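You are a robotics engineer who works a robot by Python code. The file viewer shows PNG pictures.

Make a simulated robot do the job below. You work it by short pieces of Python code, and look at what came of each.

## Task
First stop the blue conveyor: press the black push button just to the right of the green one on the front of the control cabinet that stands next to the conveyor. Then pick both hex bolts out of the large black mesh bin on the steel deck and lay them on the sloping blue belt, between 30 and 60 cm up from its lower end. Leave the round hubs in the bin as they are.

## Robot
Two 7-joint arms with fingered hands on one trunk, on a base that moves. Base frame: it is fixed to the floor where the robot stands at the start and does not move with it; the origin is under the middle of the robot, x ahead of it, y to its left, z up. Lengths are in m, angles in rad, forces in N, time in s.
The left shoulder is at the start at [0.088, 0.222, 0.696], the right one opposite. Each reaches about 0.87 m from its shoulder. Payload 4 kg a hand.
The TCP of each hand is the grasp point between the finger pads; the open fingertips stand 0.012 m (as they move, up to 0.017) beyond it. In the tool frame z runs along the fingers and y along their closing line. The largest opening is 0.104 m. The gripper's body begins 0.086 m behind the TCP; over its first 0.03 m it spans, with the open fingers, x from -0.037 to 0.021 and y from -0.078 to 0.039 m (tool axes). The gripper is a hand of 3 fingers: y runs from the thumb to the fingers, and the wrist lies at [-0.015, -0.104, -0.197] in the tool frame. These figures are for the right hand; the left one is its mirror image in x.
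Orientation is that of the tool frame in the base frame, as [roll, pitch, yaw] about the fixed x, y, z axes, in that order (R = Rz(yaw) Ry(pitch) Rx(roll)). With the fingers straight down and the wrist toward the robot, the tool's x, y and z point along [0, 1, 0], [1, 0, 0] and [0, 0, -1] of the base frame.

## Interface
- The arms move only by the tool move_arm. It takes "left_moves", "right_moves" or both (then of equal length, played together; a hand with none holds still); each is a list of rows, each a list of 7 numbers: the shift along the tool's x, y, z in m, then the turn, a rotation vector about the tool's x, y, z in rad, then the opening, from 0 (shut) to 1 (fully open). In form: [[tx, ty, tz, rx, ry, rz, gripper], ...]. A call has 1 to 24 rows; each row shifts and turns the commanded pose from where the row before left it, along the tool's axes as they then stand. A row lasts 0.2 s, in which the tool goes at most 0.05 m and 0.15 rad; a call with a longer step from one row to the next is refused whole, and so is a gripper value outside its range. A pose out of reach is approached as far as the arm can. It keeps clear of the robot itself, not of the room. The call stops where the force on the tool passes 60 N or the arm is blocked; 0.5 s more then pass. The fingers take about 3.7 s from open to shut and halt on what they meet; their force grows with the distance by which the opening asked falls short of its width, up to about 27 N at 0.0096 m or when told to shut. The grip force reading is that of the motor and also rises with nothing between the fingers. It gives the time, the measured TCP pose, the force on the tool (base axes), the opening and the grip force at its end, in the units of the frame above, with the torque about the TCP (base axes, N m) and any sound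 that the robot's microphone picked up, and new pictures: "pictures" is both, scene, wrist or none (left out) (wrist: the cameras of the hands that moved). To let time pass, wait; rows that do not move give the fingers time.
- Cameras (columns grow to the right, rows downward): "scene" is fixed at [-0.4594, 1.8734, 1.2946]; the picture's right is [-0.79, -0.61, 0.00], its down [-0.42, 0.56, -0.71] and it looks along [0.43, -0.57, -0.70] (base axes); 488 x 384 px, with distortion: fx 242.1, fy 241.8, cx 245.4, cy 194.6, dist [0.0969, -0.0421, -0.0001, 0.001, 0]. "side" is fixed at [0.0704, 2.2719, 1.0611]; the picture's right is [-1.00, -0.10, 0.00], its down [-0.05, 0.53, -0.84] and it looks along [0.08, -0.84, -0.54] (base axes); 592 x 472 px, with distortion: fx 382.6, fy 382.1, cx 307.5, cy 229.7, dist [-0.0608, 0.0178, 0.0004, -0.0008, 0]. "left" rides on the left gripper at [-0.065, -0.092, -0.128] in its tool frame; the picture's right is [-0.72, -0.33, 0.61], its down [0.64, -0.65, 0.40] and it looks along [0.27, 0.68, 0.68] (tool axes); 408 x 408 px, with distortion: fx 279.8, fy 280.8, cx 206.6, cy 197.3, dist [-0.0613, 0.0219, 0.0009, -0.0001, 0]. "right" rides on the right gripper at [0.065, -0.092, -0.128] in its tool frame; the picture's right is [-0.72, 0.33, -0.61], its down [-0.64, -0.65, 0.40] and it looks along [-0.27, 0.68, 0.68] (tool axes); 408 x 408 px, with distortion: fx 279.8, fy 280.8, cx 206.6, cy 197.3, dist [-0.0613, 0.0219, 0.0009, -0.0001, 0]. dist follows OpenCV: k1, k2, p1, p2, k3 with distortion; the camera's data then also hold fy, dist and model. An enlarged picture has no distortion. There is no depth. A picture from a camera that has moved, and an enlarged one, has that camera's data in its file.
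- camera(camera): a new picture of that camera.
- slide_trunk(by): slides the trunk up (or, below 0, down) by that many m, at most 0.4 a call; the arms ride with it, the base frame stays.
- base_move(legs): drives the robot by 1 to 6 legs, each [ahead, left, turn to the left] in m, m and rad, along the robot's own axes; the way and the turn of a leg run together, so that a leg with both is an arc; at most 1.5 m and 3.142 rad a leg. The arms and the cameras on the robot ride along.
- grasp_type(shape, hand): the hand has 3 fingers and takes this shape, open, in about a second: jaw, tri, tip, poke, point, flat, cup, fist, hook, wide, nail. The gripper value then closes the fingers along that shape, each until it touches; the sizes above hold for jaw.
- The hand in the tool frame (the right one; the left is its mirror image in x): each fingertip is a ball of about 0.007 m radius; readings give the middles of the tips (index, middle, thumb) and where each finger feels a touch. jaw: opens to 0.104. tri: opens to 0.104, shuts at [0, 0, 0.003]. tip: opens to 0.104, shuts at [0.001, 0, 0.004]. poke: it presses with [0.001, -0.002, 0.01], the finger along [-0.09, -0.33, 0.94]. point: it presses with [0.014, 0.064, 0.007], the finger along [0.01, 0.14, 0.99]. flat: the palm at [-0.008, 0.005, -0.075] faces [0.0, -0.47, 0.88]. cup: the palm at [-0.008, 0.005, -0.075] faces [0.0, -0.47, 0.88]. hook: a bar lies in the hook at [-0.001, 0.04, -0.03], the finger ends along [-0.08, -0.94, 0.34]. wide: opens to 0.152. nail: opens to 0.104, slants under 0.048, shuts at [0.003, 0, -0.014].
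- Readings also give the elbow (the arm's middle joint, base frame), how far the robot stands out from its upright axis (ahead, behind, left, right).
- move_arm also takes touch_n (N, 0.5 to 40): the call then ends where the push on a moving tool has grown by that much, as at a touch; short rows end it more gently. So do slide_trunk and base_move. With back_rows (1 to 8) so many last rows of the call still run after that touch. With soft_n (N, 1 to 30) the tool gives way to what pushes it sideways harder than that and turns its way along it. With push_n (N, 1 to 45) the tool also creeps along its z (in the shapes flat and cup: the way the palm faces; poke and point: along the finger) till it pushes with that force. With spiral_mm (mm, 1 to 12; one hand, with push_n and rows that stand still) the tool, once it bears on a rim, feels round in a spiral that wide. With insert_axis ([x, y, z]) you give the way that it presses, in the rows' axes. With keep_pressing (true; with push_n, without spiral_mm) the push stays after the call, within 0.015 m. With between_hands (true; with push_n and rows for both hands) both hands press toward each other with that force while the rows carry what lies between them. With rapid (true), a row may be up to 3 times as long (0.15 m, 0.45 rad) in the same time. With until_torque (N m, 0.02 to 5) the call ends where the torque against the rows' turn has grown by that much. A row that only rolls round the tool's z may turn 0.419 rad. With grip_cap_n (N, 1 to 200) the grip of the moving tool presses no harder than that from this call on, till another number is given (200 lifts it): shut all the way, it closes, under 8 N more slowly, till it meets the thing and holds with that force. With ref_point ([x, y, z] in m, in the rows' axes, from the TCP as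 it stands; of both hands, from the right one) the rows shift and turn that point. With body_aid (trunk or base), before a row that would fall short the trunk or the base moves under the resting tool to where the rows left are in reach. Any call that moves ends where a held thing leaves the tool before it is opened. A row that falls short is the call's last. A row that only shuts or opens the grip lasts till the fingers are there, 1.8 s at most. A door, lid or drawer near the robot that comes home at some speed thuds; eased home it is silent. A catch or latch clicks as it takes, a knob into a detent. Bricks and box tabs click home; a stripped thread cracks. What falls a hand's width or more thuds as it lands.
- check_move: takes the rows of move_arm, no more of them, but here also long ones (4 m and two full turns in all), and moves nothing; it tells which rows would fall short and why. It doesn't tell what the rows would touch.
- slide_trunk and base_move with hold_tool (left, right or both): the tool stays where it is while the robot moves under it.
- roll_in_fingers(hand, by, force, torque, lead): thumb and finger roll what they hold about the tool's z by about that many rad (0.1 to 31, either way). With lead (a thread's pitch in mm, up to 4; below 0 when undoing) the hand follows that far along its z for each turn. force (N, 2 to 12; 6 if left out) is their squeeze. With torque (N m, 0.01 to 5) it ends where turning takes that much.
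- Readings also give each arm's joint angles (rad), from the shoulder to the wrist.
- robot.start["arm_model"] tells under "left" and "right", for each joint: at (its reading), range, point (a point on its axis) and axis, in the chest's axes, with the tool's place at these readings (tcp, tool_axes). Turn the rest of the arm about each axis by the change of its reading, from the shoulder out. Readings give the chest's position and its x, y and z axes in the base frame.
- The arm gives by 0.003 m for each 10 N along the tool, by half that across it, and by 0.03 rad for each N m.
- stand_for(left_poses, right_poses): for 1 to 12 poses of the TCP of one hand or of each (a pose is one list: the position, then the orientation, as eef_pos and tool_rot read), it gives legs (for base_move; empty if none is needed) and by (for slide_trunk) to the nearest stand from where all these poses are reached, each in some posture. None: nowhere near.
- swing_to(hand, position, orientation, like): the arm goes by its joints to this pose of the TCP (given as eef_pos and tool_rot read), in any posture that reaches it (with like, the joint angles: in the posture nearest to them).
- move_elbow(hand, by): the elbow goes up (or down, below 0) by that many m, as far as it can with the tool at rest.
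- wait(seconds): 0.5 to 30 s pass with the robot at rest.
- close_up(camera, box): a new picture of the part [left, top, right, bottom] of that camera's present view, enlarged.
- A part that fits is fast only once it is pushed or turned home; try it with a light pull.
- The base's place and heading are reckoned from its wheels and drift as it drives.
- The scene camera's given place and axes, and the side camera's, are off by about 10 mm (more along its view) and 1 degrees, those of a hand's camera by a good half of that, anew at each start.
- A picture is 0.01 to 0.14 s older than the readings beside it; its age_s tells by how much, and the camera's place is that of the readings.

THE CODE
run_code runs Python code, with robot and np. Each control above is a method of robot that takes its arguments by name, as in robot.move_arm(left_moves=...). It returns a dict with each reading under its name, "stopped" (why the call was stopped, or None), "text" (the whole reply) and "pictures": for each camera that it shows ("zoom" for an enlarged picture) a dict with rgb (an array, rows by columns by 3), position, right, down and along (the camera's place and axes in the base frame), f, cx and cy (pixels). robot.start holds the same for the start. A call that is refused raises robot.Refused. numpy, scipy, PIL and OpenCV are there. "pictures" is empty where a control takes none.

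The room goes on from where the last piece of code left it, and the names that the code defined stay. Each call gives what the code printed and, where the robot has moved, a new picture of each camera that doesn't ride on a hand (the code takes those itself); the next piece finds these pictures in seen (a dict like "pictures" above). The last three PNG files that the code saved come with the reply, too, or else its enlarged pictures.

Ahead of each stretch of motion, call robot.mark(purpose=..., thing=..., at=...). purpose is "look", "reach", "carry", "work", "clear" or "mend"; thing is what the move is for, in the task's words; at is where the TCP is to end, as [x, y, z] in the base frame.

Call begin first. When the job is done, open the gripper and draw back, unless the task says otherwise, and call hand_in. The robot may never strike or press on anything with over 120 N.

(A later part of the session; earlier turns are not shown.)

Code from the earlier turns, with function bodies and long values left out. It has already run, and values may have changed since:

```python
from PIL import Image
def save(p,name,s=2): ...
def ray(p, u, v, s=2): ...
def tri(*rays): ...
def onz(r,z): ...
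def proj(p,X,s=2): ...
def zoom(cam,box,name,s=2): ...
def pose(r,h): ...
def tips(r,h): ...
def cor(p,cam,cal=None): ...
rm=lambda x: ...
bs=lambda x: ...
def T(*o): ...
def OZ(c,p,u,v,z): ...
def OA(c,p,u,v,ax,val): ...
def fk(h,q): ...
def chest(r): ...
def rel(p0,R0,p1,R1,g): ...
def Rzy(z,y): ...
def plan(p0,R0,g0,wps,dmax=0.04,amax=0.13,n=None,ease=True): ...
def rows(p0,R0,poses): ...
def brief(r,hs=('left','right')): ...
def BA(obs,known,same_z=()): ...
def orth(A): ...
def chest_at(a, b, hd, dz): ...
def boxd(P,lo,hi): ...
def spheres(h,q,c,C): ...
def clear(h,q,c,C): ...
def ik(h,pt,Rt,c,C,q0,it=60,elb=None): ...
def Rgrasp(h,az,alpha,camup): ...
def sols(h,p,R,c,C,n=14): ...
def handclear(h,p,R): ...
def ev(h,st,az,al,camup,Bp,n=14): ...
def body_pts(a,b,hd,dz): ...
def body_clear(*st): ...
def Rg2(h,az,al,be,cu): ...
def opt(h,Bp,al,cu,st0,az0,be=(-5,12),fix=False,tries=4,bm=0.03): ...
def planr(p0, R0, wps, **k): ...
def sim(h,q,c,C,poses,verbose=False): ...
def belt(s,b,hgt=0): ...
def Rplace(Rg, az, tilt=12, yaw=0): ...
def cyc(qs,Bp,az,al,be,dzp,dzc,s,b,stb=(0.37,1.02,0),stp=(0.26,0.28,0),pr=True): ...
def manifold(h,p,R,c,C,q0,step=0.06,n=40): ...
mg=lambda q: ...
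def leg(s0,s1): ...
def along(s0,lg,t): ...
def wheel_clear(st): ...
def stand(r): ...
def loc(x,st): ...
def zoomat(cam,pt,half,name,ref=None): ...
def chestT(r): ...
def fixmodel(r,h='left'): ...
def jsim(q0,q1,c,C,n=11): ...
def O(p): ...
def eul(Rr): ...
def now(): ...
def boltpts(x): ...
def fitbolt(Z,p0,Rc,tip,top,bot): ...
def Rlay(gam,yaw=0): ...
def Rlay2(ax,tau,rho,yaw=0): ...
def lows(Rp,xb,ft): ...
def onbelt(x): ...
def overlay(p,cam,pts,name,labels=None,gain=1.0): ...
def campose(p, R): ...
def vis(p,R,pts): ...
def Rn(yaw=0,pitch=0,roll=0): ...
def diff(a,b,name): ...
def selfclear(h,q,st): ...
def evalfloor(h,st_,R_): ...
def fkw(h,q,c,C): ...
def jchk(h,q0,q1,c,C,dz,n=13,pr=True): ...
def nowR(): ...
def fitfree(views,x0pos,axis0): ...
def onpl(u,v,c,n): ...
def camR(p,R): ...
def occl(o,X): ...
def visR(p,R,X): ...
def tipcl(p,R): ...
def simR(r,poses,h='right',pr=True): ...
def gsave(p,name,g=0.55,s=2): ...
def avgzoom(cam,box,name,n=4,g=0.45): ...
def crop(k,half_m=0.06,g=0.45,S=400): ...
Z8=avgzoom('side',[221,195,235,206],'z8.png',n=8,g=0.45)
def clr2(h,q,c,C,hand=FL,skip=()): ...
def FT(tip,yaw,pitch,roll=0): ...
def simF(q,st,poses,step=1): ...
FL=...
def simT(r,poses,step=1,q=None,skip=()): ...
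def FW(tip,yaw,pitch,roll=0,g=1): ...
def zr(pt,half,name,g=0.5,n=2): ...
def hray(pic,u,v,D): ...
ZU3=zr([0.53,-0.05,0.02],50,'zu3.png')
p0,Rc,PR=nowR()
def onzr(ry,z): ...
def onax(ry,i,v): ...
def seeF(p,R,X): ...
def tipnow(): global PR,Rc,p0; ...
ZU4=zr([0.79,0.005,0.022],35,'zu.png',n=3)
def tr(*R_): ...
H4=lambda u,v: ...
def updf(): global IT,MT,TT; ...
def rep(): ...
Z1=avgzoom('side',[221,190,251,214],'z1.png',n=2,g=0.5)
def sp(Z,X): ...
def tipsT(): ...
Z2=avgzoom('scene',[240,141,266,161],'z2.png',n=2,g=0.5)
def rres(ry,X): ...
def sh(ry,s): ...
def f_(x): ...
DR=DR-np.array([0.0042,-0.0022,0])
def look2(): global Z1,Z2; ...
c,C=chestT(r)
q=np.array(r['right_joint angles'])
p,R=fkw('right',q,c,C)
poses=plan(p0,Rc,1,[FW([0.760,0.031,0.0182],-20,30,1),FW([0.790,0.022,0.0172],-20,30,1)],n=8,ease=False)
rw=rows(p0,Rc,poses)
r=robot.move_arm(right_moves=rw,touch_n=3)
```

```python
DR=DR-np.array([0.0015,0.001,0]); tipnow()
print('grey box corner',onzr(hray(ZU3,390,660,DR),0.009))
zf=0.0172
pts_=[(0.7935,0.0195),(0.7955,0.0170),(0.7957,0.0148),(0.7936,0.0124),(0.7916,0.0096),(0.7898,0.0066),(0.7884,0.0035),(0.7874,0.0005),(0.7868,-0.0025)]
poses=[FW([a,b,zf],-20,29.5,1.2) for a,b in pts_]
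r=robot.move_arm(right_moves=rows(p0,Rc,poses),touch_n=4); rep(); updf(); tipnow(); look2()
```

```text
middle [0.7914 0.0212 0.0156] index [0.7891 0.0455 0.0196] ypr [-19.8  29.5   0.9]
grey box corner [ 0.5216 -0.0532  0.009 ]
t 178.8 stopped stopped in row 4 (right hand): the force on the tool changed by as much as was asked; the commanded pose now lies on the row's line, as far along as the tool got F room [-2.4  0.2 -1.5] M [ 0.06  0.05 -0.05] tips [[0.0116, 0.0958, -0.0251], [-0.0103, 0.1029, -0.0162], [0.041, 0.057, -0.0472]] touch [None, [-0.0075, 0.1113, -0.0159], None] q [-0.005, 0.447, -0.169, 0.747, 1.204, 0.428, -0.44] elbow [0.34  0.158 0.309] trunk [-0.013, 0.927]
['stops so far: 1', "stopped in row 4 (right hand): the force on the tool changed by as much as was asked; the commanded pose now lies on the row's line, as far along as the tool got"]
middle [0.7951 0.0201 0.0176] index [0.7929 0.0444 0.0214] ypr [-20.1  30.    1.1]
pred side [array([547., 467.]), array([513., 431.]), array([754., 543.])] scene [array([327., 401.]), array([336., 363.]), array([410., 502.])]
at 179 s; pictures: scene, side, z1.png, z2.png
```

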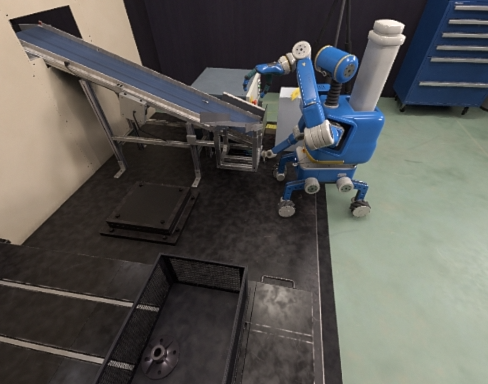

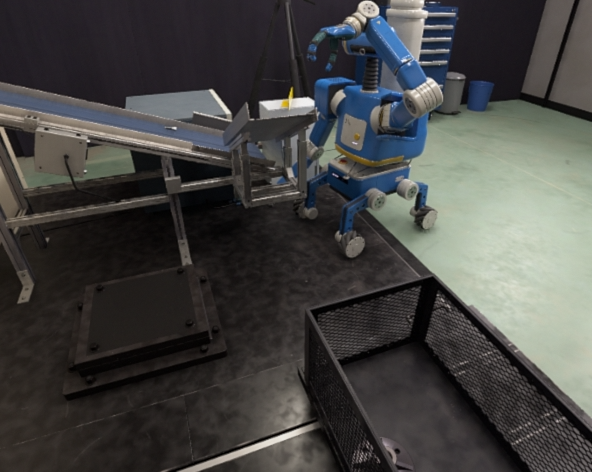

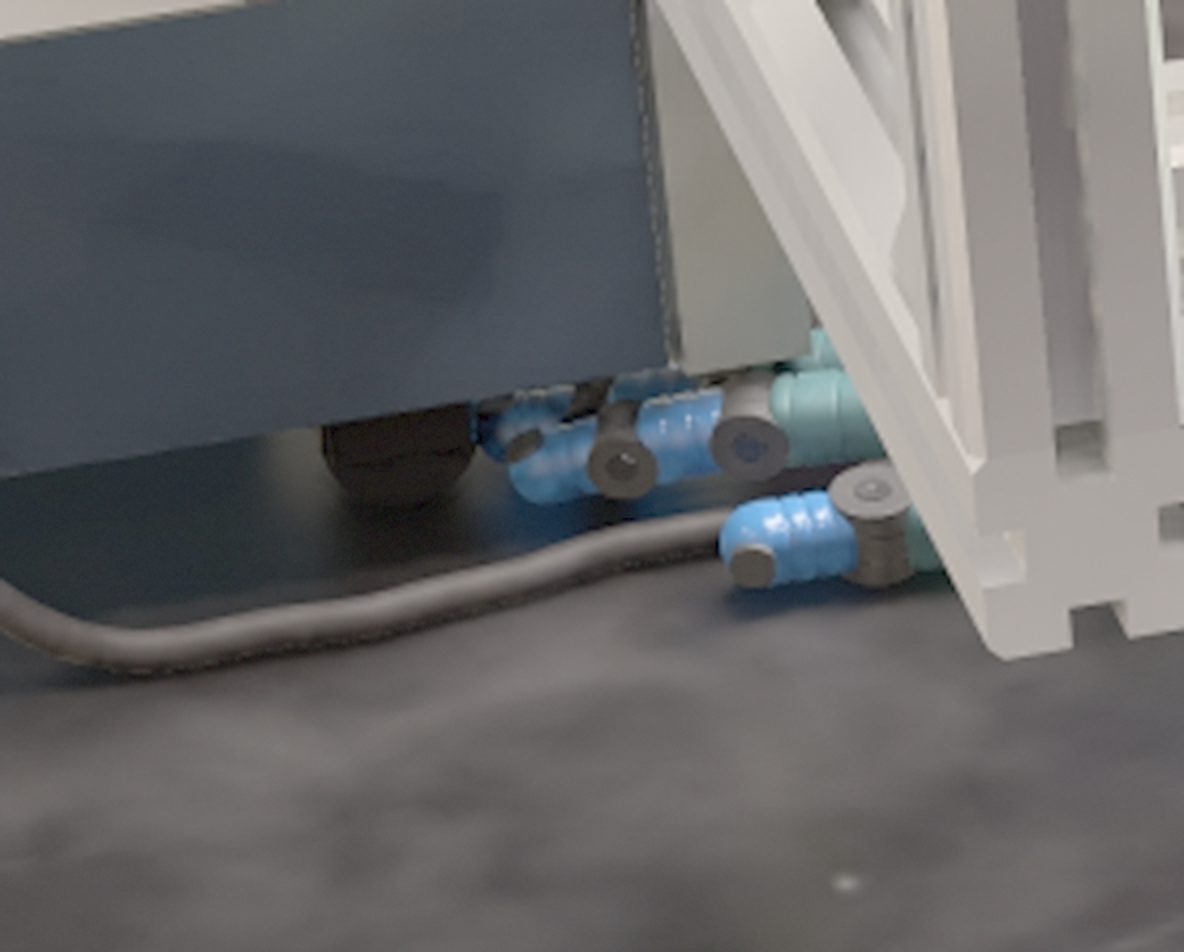

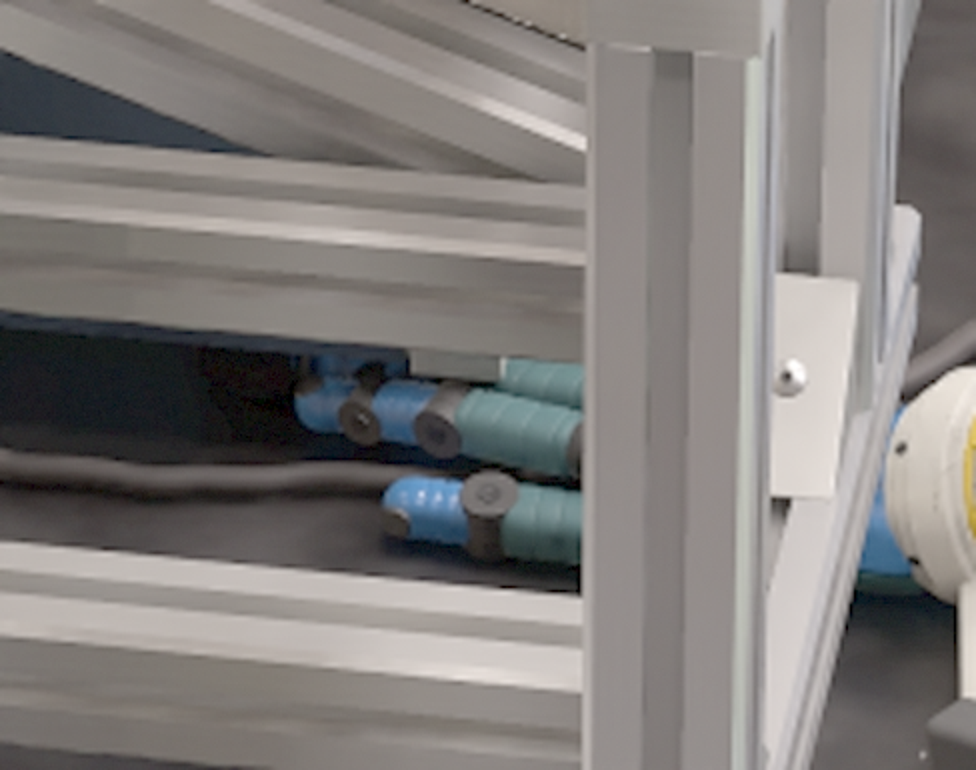

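```python
zf=0.0170
pts_=[(0.7941,0.0190),(0.7941,0.0168),(0.7941,0.0146),(0.7928,0.0122),(0.7912,0.0096),(0.7896,0.0066),(0.7884,0.0035),(0.7874,0.0005),(0.7868,-0.0025),(0.7865,-0.005)]
poses=[FW([a,b,zf],-20,29.7,1.2) for a,b in pts_]
r=robot.move_arm(right_moves=rows(p0,Rc,poses),touch_n=6); rep(); updf(); tipnow(); look2()
```

```text
t 179.7 stopped stopped in row 2 (right hand): the force on the tool changed by as much as was asked; the commanded pose now lies on the row's line, as far along as the tool got F room [-3.2  1.  -1.5] M [ 0.39  0.44 -0.04] tips [[0.0116, 0.0958, -0.0251], [-0.0103, 0.1045, -0.0199], [0.0387, 0.0571, -0.0476]] touch [None, [-0.0093, 0.0725, -0.0673], [0.0179, 0.0012, -0.0694]] q [-0.01, 0.442, -0.143, 0.761, 1.227, 0.387, -0.476] elbow [0.337 0.156 0.309] trunk [-0.013, 0.927]
['stops so far: 1', "stopped in row 2 (right hand): the force on the tool changed by as much as was asked; the commanded pose now lies on the row's line, as far along as the tool got"]
middle [0.7922 0.0182 0.0164] index [0.7905 0.0423 0.0166] ypr [-20.5  28.4   0.8]
pred side [array([559., 482.]), array([527., 430.]), array([766., 545.])] scene [array([337., 412.]), array([347., 364.]), array([423., 504.])]
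at 180 s; pictures: scene, side, z1.png, z2.png
```

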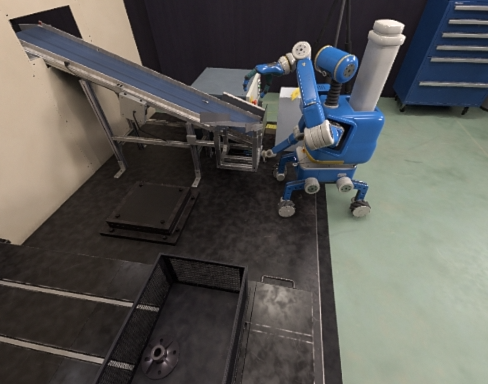

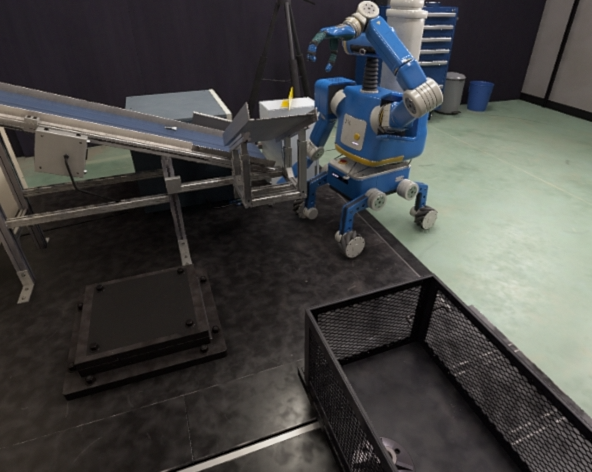

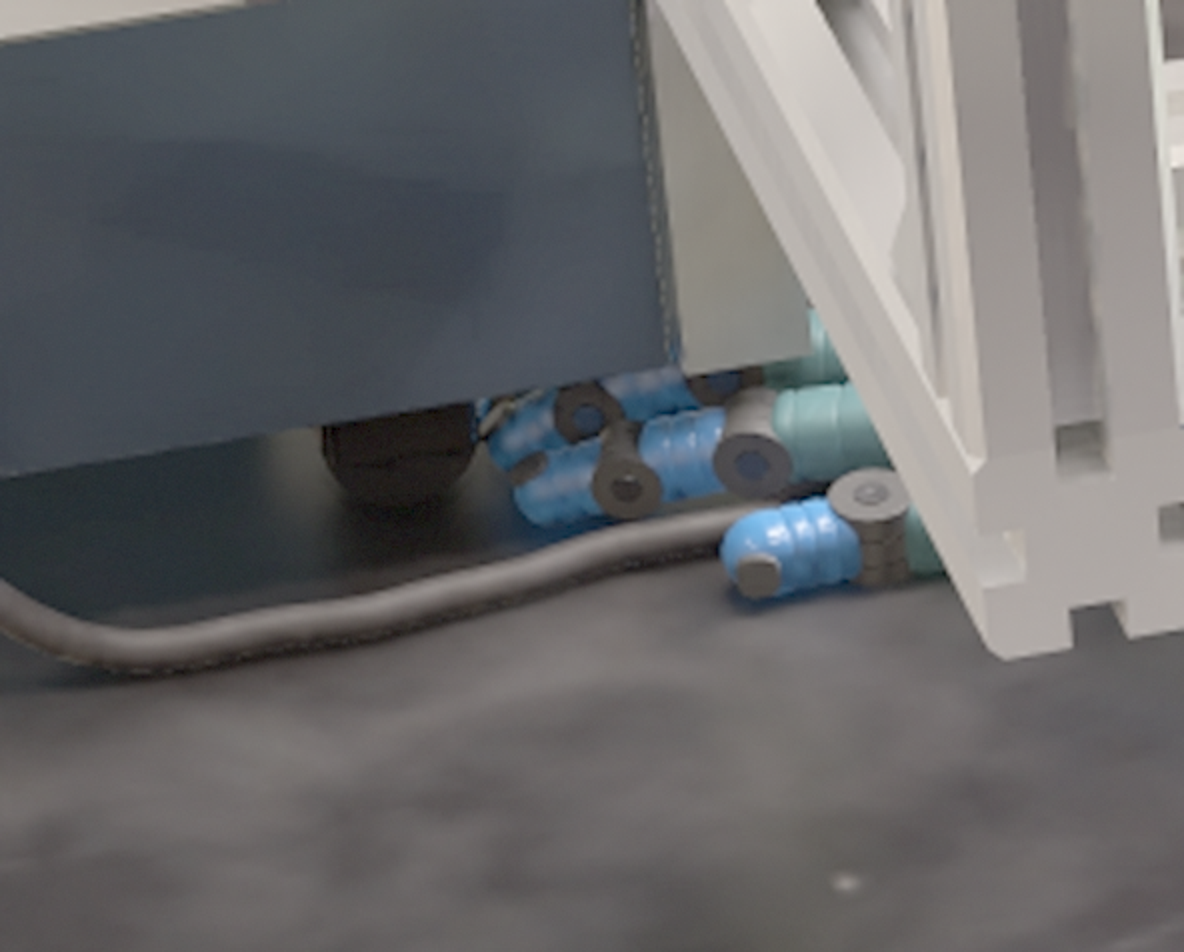

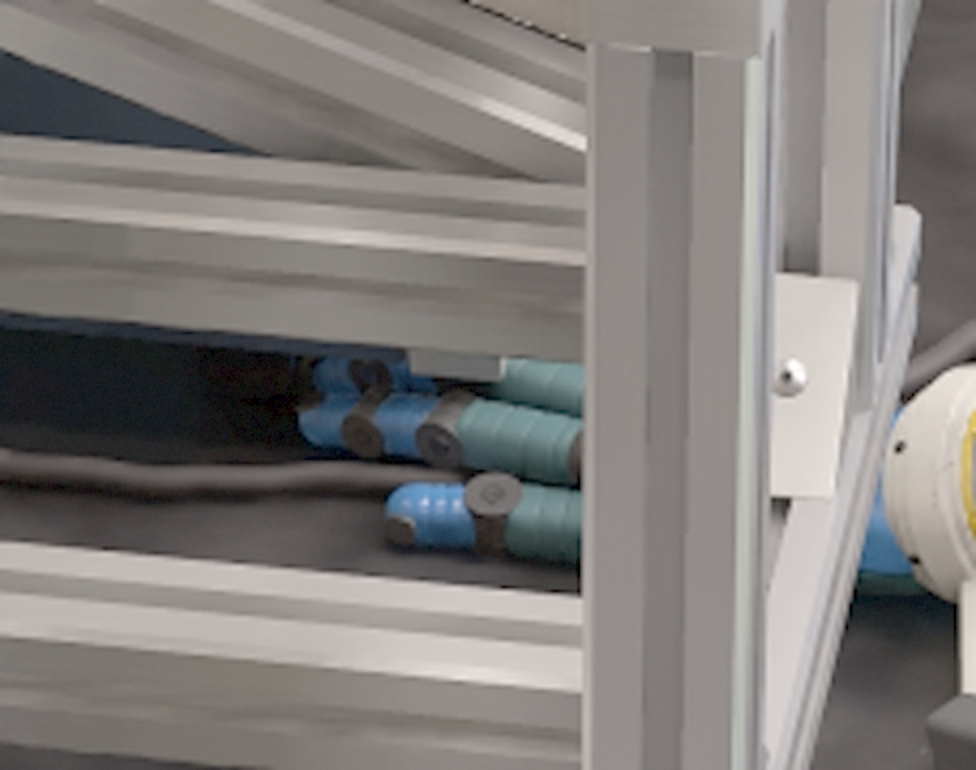

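```python
def shiftrows(ds,g=1):
    return [[*map(float,Rc.T@bs(np.array(d,float))),0,0,0,g] for d in ds]
r=robot.move_arm(right_moves=shiftrows([[-0.002,0.0003,0]]*2+[[0,0,0]]*2)); rep(); updf(); tipnow(); look2()
```

```text
t 181.8 stopped None F room [-0.4  0.4  1.4] M [-0.02  0.11 -0.01] tips [[0.0116, 0.0958, -0.0251], [-0.0104, 0.106, -0.0182], [0.0405, 0.0556, -0.0472]] touch [None, None, [0.0204, 0.0009, -0.0683]] q [-0.019, 0.442, -0.154, 0.766, 1.213, 0.414, -0.463] elbow [0.335 0.157 0.303] trunk [-0.013, 0.927]
['stops so far: 1']
middle [0.7904 0.0188 0.0189] index [0.7868 0.0438 0.0195] ypr [-20.2  29.6   1.2]
pred side [array([579., 469.]), array([535., 419.]), array([792., 546.])] scene [array([349., 407.]), array([353., 358.]), array([436., 510.])]
at 182 s; pictures: scene, side, z1.png, z2.png
```

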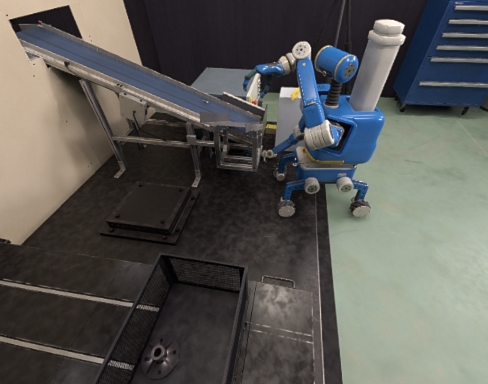

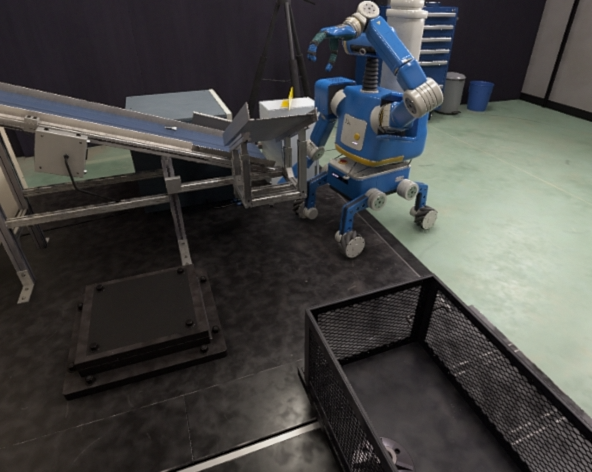

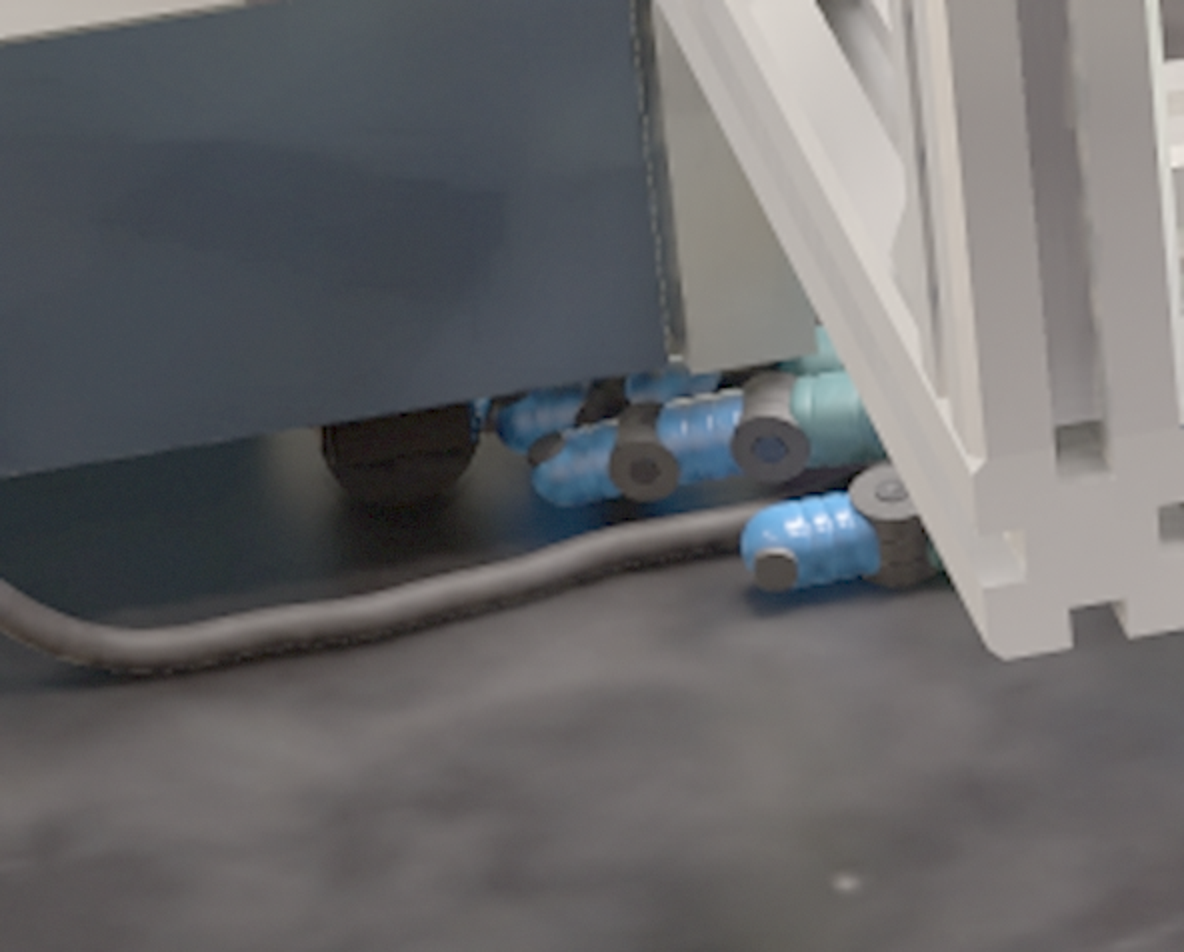

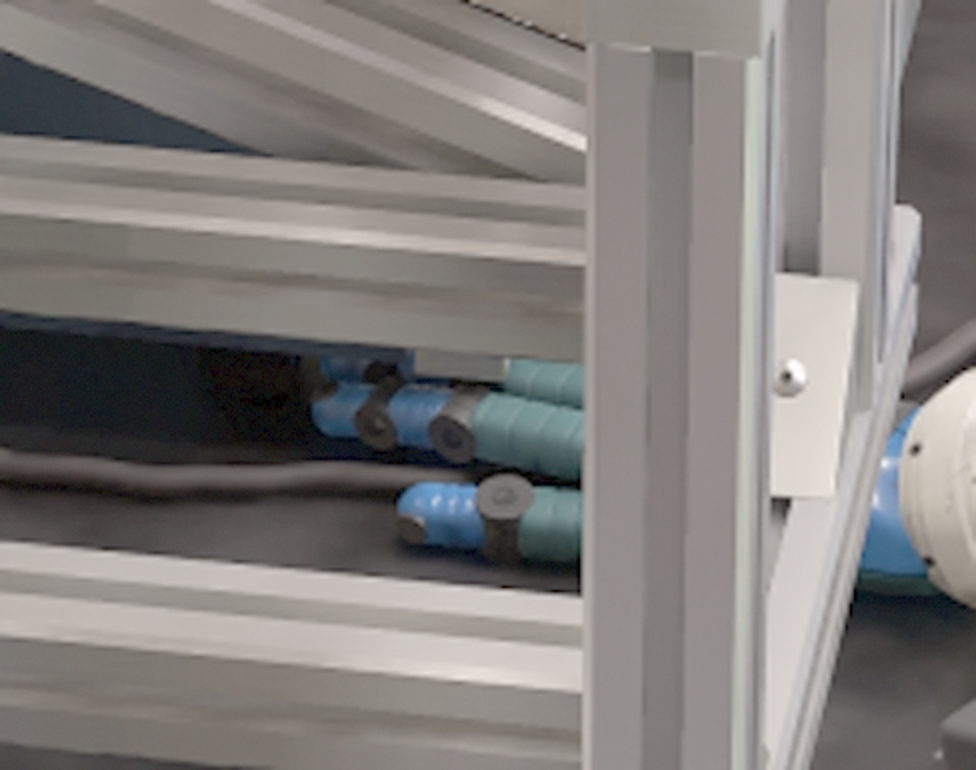

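```python
Zdoor0=Z8
zf=0.0193
pts_=[(0.7920,0.0170),(0.7930,0.0152),(0.7928,0.0135),(0.7917,0.0114),(0.7900,0.0087),(0.7886,0.0057),(0.7873,0.0026),(0.7863,-0.0007),(0.7855,-0.0042),(0.7850,-0.007)]
poses=[FW([a,b,zf],-20.2,29.5,1.8) for a,b in pts_]
r=robot.move_arm(right_moves=rows(p0,Rc,poses),touch_n=4); rep(); updf(); tipnow(); look2()
```

```text
t 184.4 stopped stopped in row 10 (right hand): the force on the tool changed by as much as was asked; the commanded pose now lies on the row's line, as far along as the tool got F room [1.4 2.3 1.4] M [-0.11 -0.    0.06] tips [[0.0116, 0.0958, -0.0251], [-0.0106, 0.104, -0.0158], [0.0411, 0.0569, -0.0473]] touch [None, None, [0.0231, 0.0045, -0.0634]] q [-0.012, 0.476, -0.178, 0.731, 1.187, 0.417, -0.408] elbow [0.339 0.147 0.312] trunk [-0.013, 0.927]
['stops so far: 1', "stopped in row 10 (right hand): the force on the tool changed by as much as was asked; the commanded pose now lies on the row's line, as far along as the tool got"]
middle [0.7884 0.0008 0.0175] index [0.7853 0.0259 0.0207] ypr [-19.4  29.4   2.5]
pred side [array([567., 422.]), array([528., 383.]), array([773., 498.])] scene [array([366., 368.]), array([372., 327.]), array([449., 469.])]
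at 184 s; pictures: scene, side, z1.png, z2.png
```

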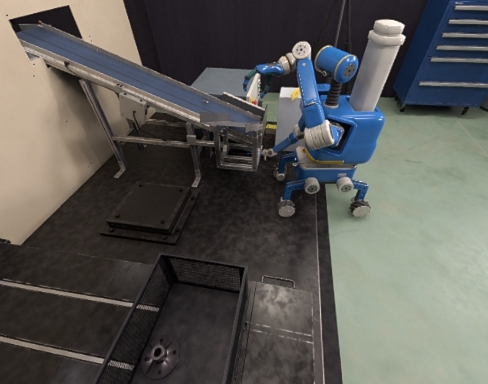

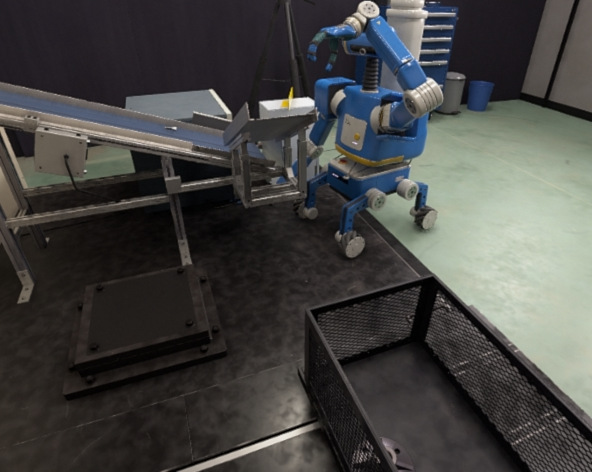

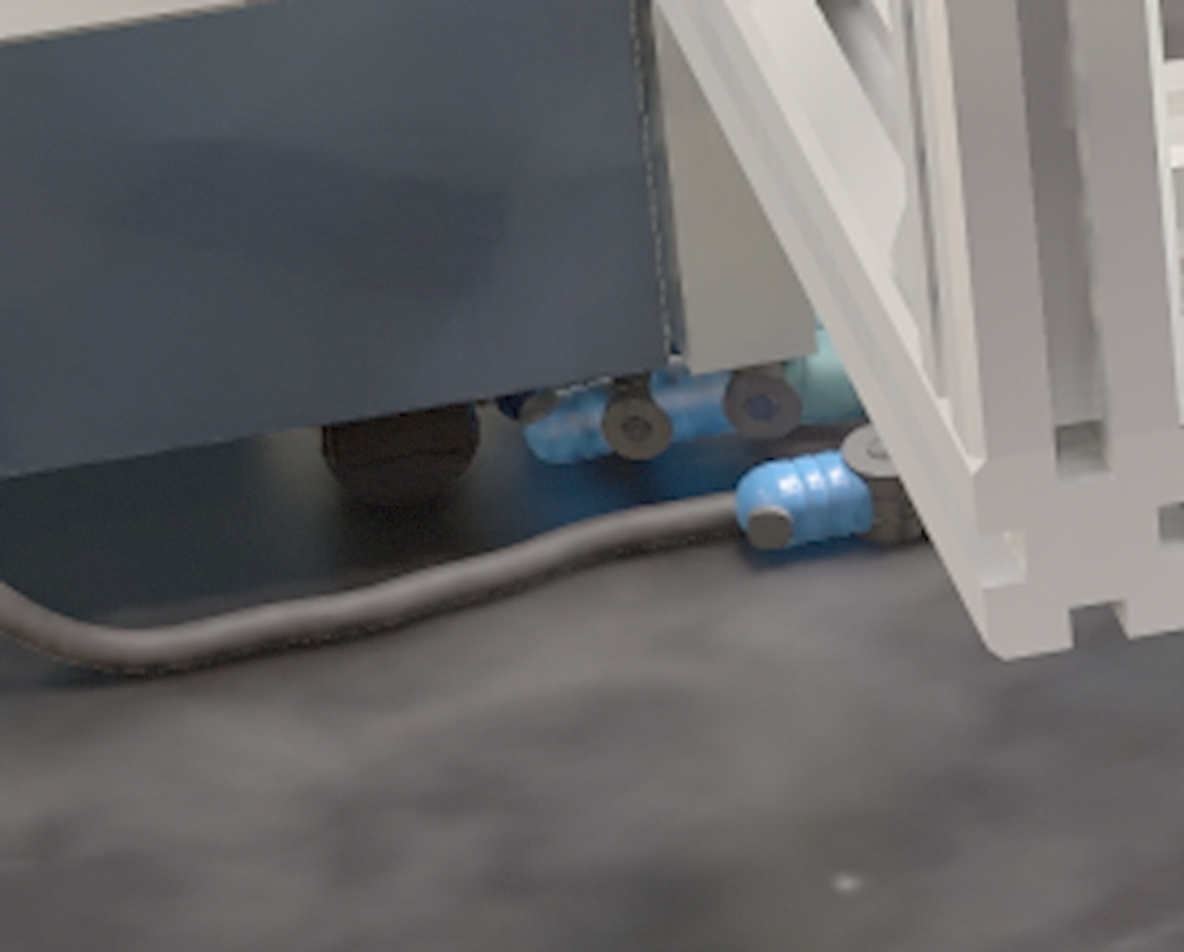

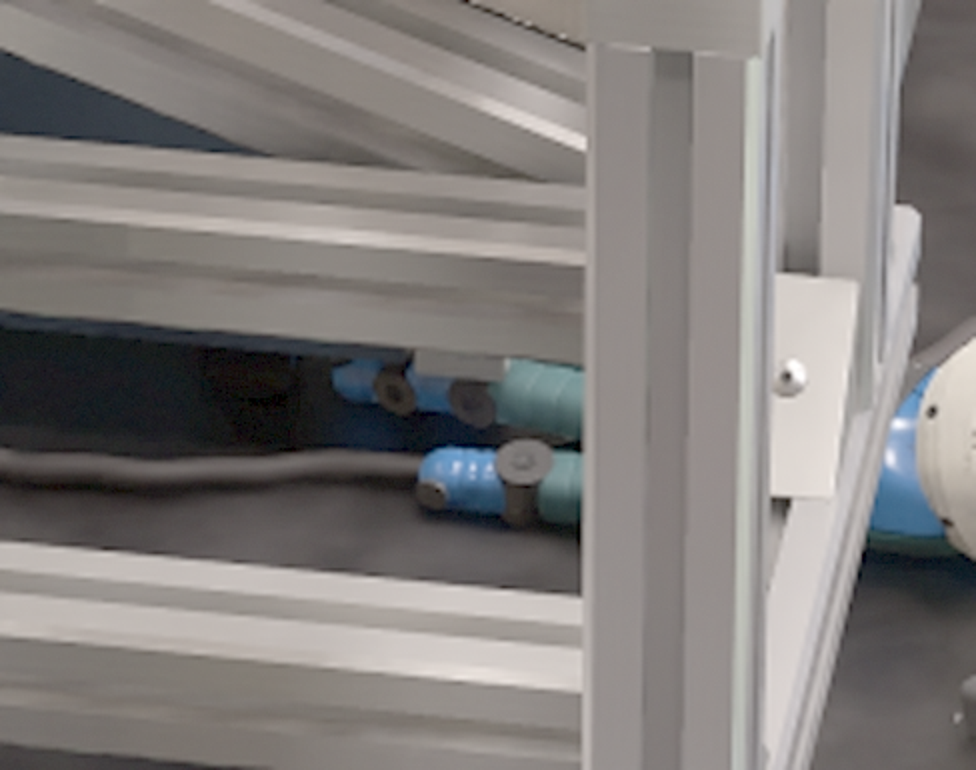

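```python
poses=[FW([0.7865,0.004,0.0182],-19.6,29.4,2.5)]+[FW([0.7865-0.94*s,0.004+0.3*s,z],-19.6,29.4,2.5) for s,z in [(0.012,0.0185),(0.028,0.0187),(0.044,0.0195),(0.058,0.023),(0.070,0.033),(0.074,0.047),(0.075,0.058)]]
r=robot.move_arm(right_moves=rows(p0,Rc,poses)); rep(); updf(); tipnow(); gsave(PR,'right.png',0.7)
ZU5=zr([0.79,-0.005,0.022],35,'zu.png',n=3); DU5=DR.copy()
Z1=avgzoom('side',[217,190,247,214],'z1.png',n=2,g=0.5)
```

```text
t 186.6 stopped None F room [ 0.5 -0.6  0.1] M [ 0.03 -0.04  0.04] tips [[0.0116, 0.0958, -0.0251], [-0.0099, 0.1029, -0.0146], [0.0412, 0.0557, -0.0474]] touch None q [-0.353, 0.307, 0.105, 1.26, 1.332, 0.255, -0.846] elbow [0.215 0.171 0.304] trunk [-0.013, 0.927]
['stops so far: 1']
middle [0.7133 0.0248 0.056 ] index [0.7105 0.0491 0.0611] ypr [-20.3  29.6   1.7]
at 187 s; pictures: scene, side, right.png, zu.png, z1.png
```

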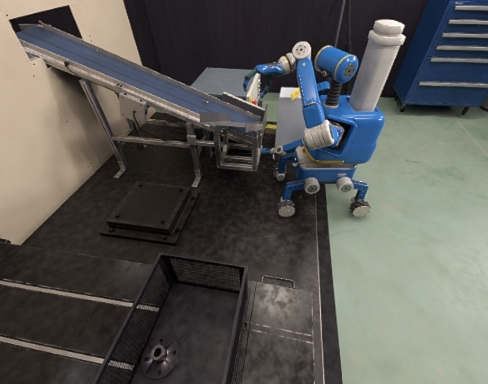

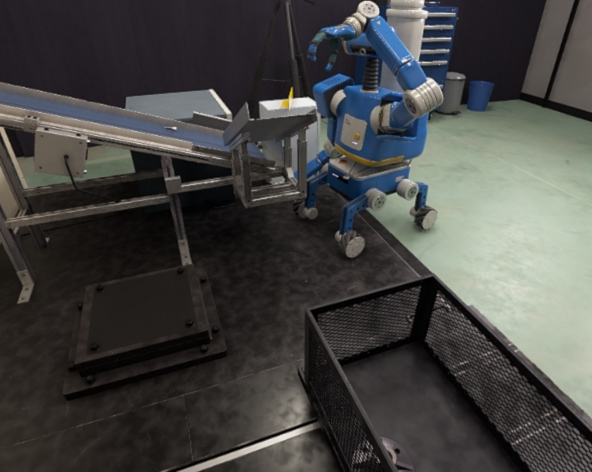

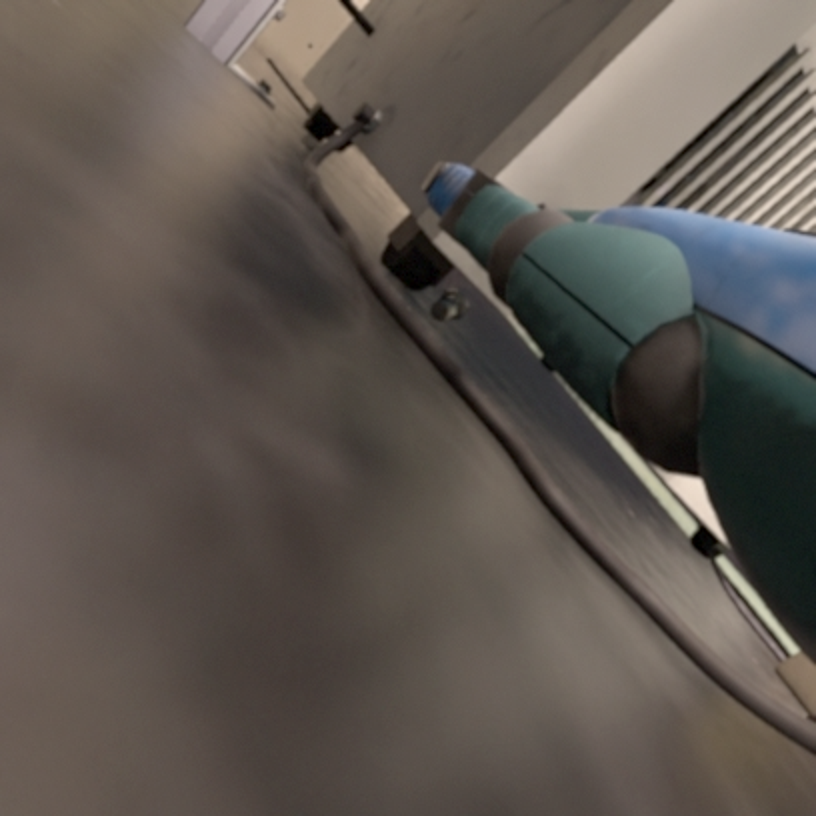

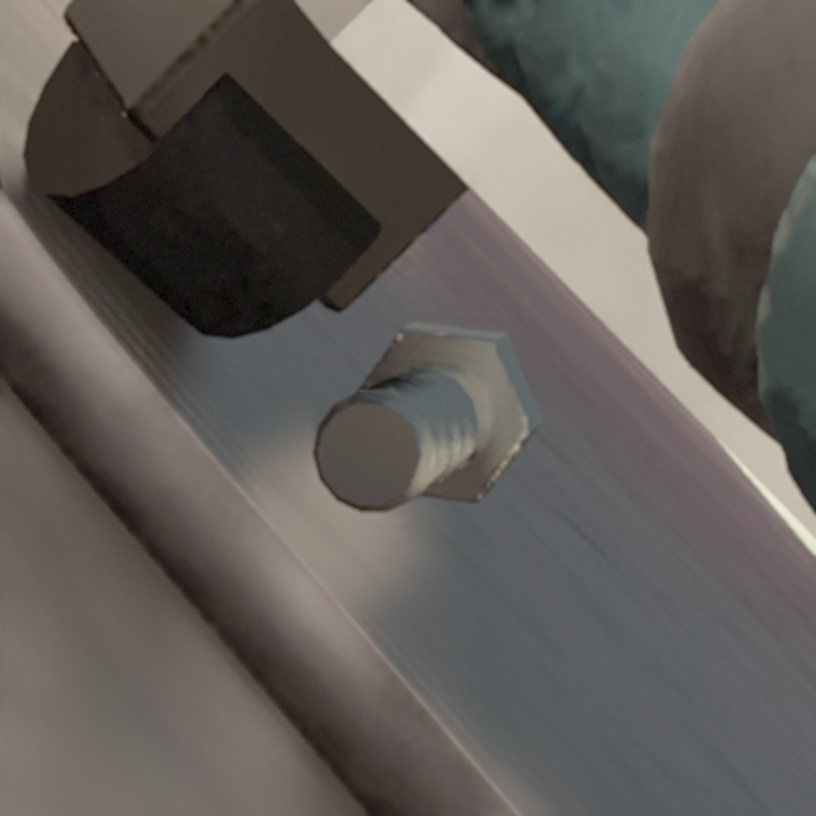

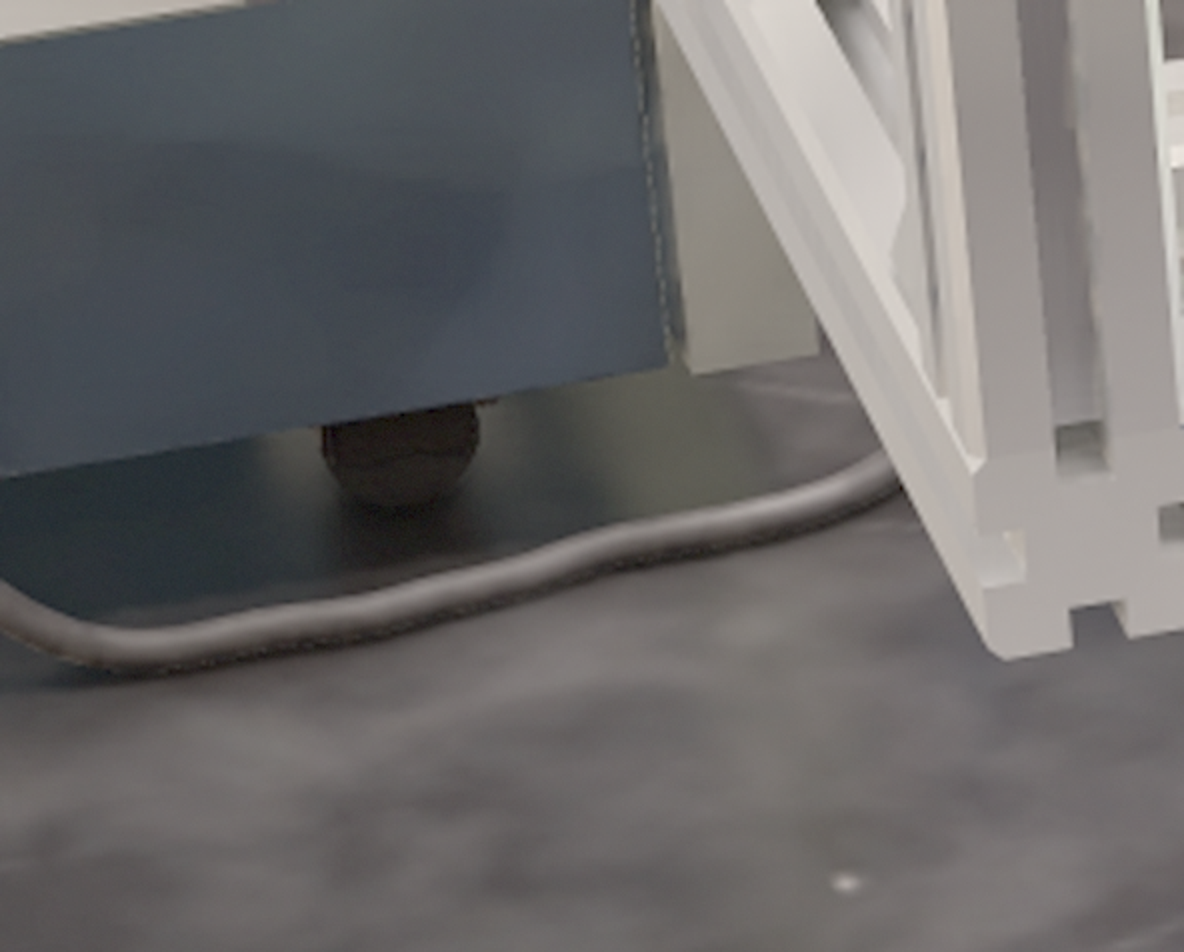

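```python
H5=lambda u,v: hray(ZU5,u,v,DU5)
print('door corner',tr(ray(cor(Z1,'side'),817,354),H5(331,42)))
for nm,(u,v) in dict(forkFL_low=(130,113),forkFR_low=(340,311),forkFR_top=(468,187),innerTopL=(226,73),innerTopR=(381,230)).items(): print(nm,onax(H5(u,v),0,0.8035).round(4))
print('fork corner 2 views',tr(hray(ZU4,190,213,DR),H5(130,113)))
print('side: fork front',OA('side',Z1,478,420,1,0.0305),'bolt end',OA('side',Z1,498,402,2,0.012))
for z in (0.0133,0.014): print('tip',onzr(H5(367,455),z))
for a in (0.790,0.793,0.796): print('tip',onax(H5(367,455),0,a).round(4))
def dia(Z,px): return 0.0110*Z['f']*2/px
print('depth ratio',ZU4['f'],ZU5['f'])
def headfrom(bt_,ry,Lb=0.0415):
    o,d=ry; ts=np.linspace(0.2,0.5,3000); X_=np.array([rm(o+t*d) for t in ts]); dd=np.abs(np.linalg.norm(X_-bt_,axis=1)-Lb)+(X_[:,0]<bt_[0]); bh_=X_[dd.argmin()]; return bh_.round(4),np.degrees(np.arctan2(*(bh_-bt_)[1::-1])).round(1)
print(headfrom(onax(H5(367,455),0,0.793),H5(440,416)))
def ell(Z,box):
    im=Z['rgb'].mean(2); l,t,r_,b=[x//2 for x in box]; cr=im[t:b,l:r_]; cr=(cr-cr.min())/(np.ptp(cr)); return Image.fromarray((255*cr**0.6).astype(np.uint8)).resize(((r_-l)*6,(b-t)*6),Image.BICUBIC)
W=Image.new('L',(1200,600)); W.paste(ell(ZU4,(260,370,460,570)),(0,0)); W.paste(ell(ZU5,(284,354,484,554)),(600,0)); W.save('cmp.png')
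```

```text
door corner (array([0.7403, 0.0571, 0.0433]), [0.0004, 0.0004])
forkFL_low [0.8035 0.0322 0.0237]
forkFR_low [0.8035 0.0009 0.0238]
forkFR_top [0.8035 0.0008 0.041 ]
innerTopL [0.8035 0.028  0.0325]
innerTopR [0.8035 0.0042 0.0322]
fork corner 2 views (array([0.8278, 0.0197, 0.0202]), [0.001, 0.001])
side: fork front [0.8031 0.0305 0.0268] bolt end [ 0.794  -0.0038  0.012 ]
tip [ 0.8176 -0.0231  0.0133]
tip [ 0.8124 -0.0196  0.014 ]
tip [ 0.79   -0.0045  0.017 ]
tip [ 0.793  -0.0065  0.0166]
tip [ 0.796  -0.0086  0.0162]
depth ratio 1619.1 1621.1
(array([ 0.8258, -0.0316,  0.0208]), np.float64(-37.4))
at 187 s; pictures: cmp.png
```

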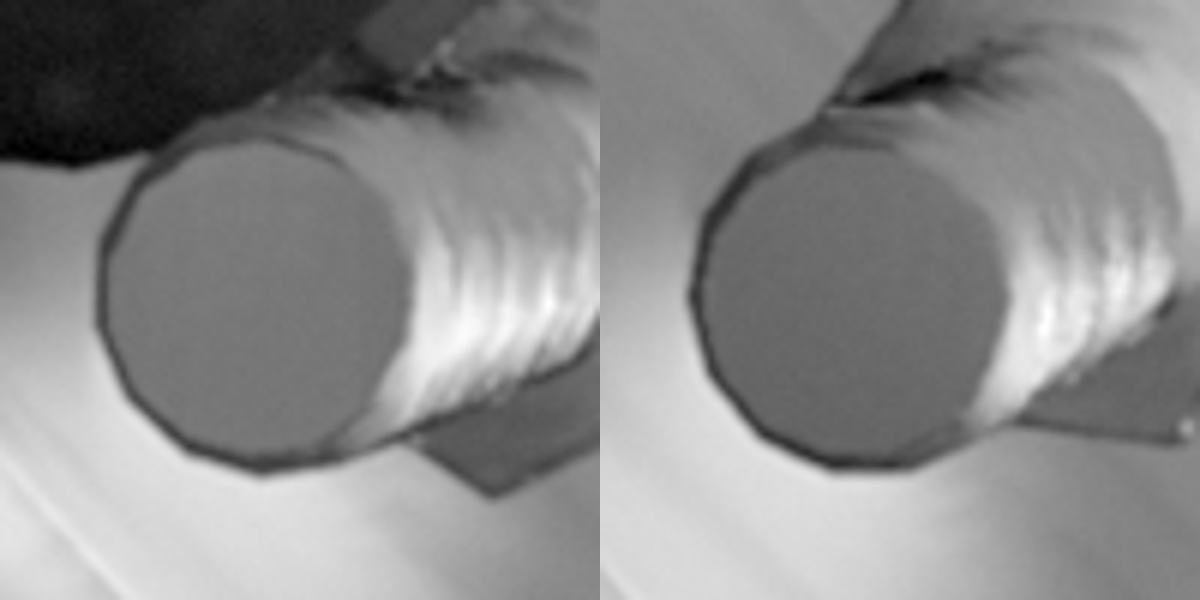

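```python
for i in range(3):
    r=robot.wait(seconds=0.5); print(r['t'],r['right_fingertips'],r['right_grip_width'],r['right_gripper_force'],r['right_force'])
```

```text
187.1 [[0.0116, 0.0958, -0.0251], [-0.0099, 0.1029, -0.0146], [0.0412, 0.0557, -0.0474]] 0.0001 0.1 [0.0, 0.0, 0.2]
187.6 [[0.0116, 0.0958, -0.0251], [-0.0099, 0.1029, -0.0146], [0.0412, 0.0557, -0.0474]] 0.0001 0.0 [0.4, 0.7, -0.4]
188.1 [[0.0116, 0.0958, -0.0251], [-0.0099, 0.1029, -0.0146], [0.0412, 0.0557, -0.0474]] 0.0001 0.1 [0.6, 0.9, 1.1]
at 188 s; pictures: scene, side
```

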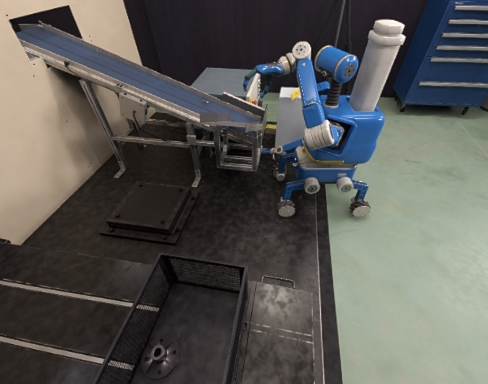

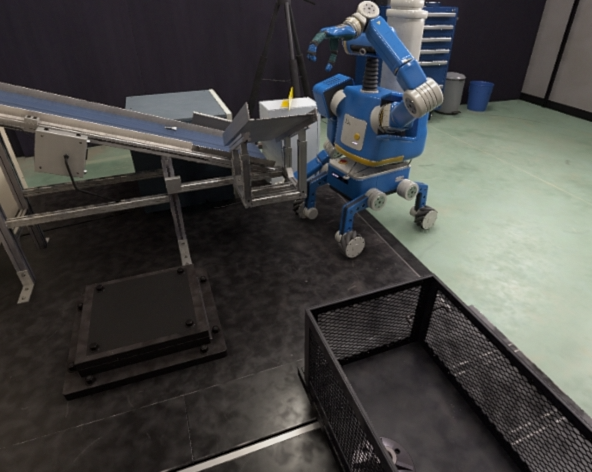

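```python
r=robot.grasp_type(shape='flat',hand='right'); print(r['t'],r['right_fingertips'],r['right_grip_width']); updf(); tipnow()
ZF=avgzoom('right',[200,60,330,190],'zf.png',n=1,g=0.7)
```

```text
189.0 [[0.0116, 0.0958, -0.0251], [-0.0099, 0.1029, -0.0146], [0.0412, 0.0557, -0.0474]] 0.0001
middle [0.7137 0.0249 0.0561] index [0.7109 0.0492 0.0611] ypr [-20.3  29.7   1.7]
at 189 s; pictures: scene, side, zf.png
```

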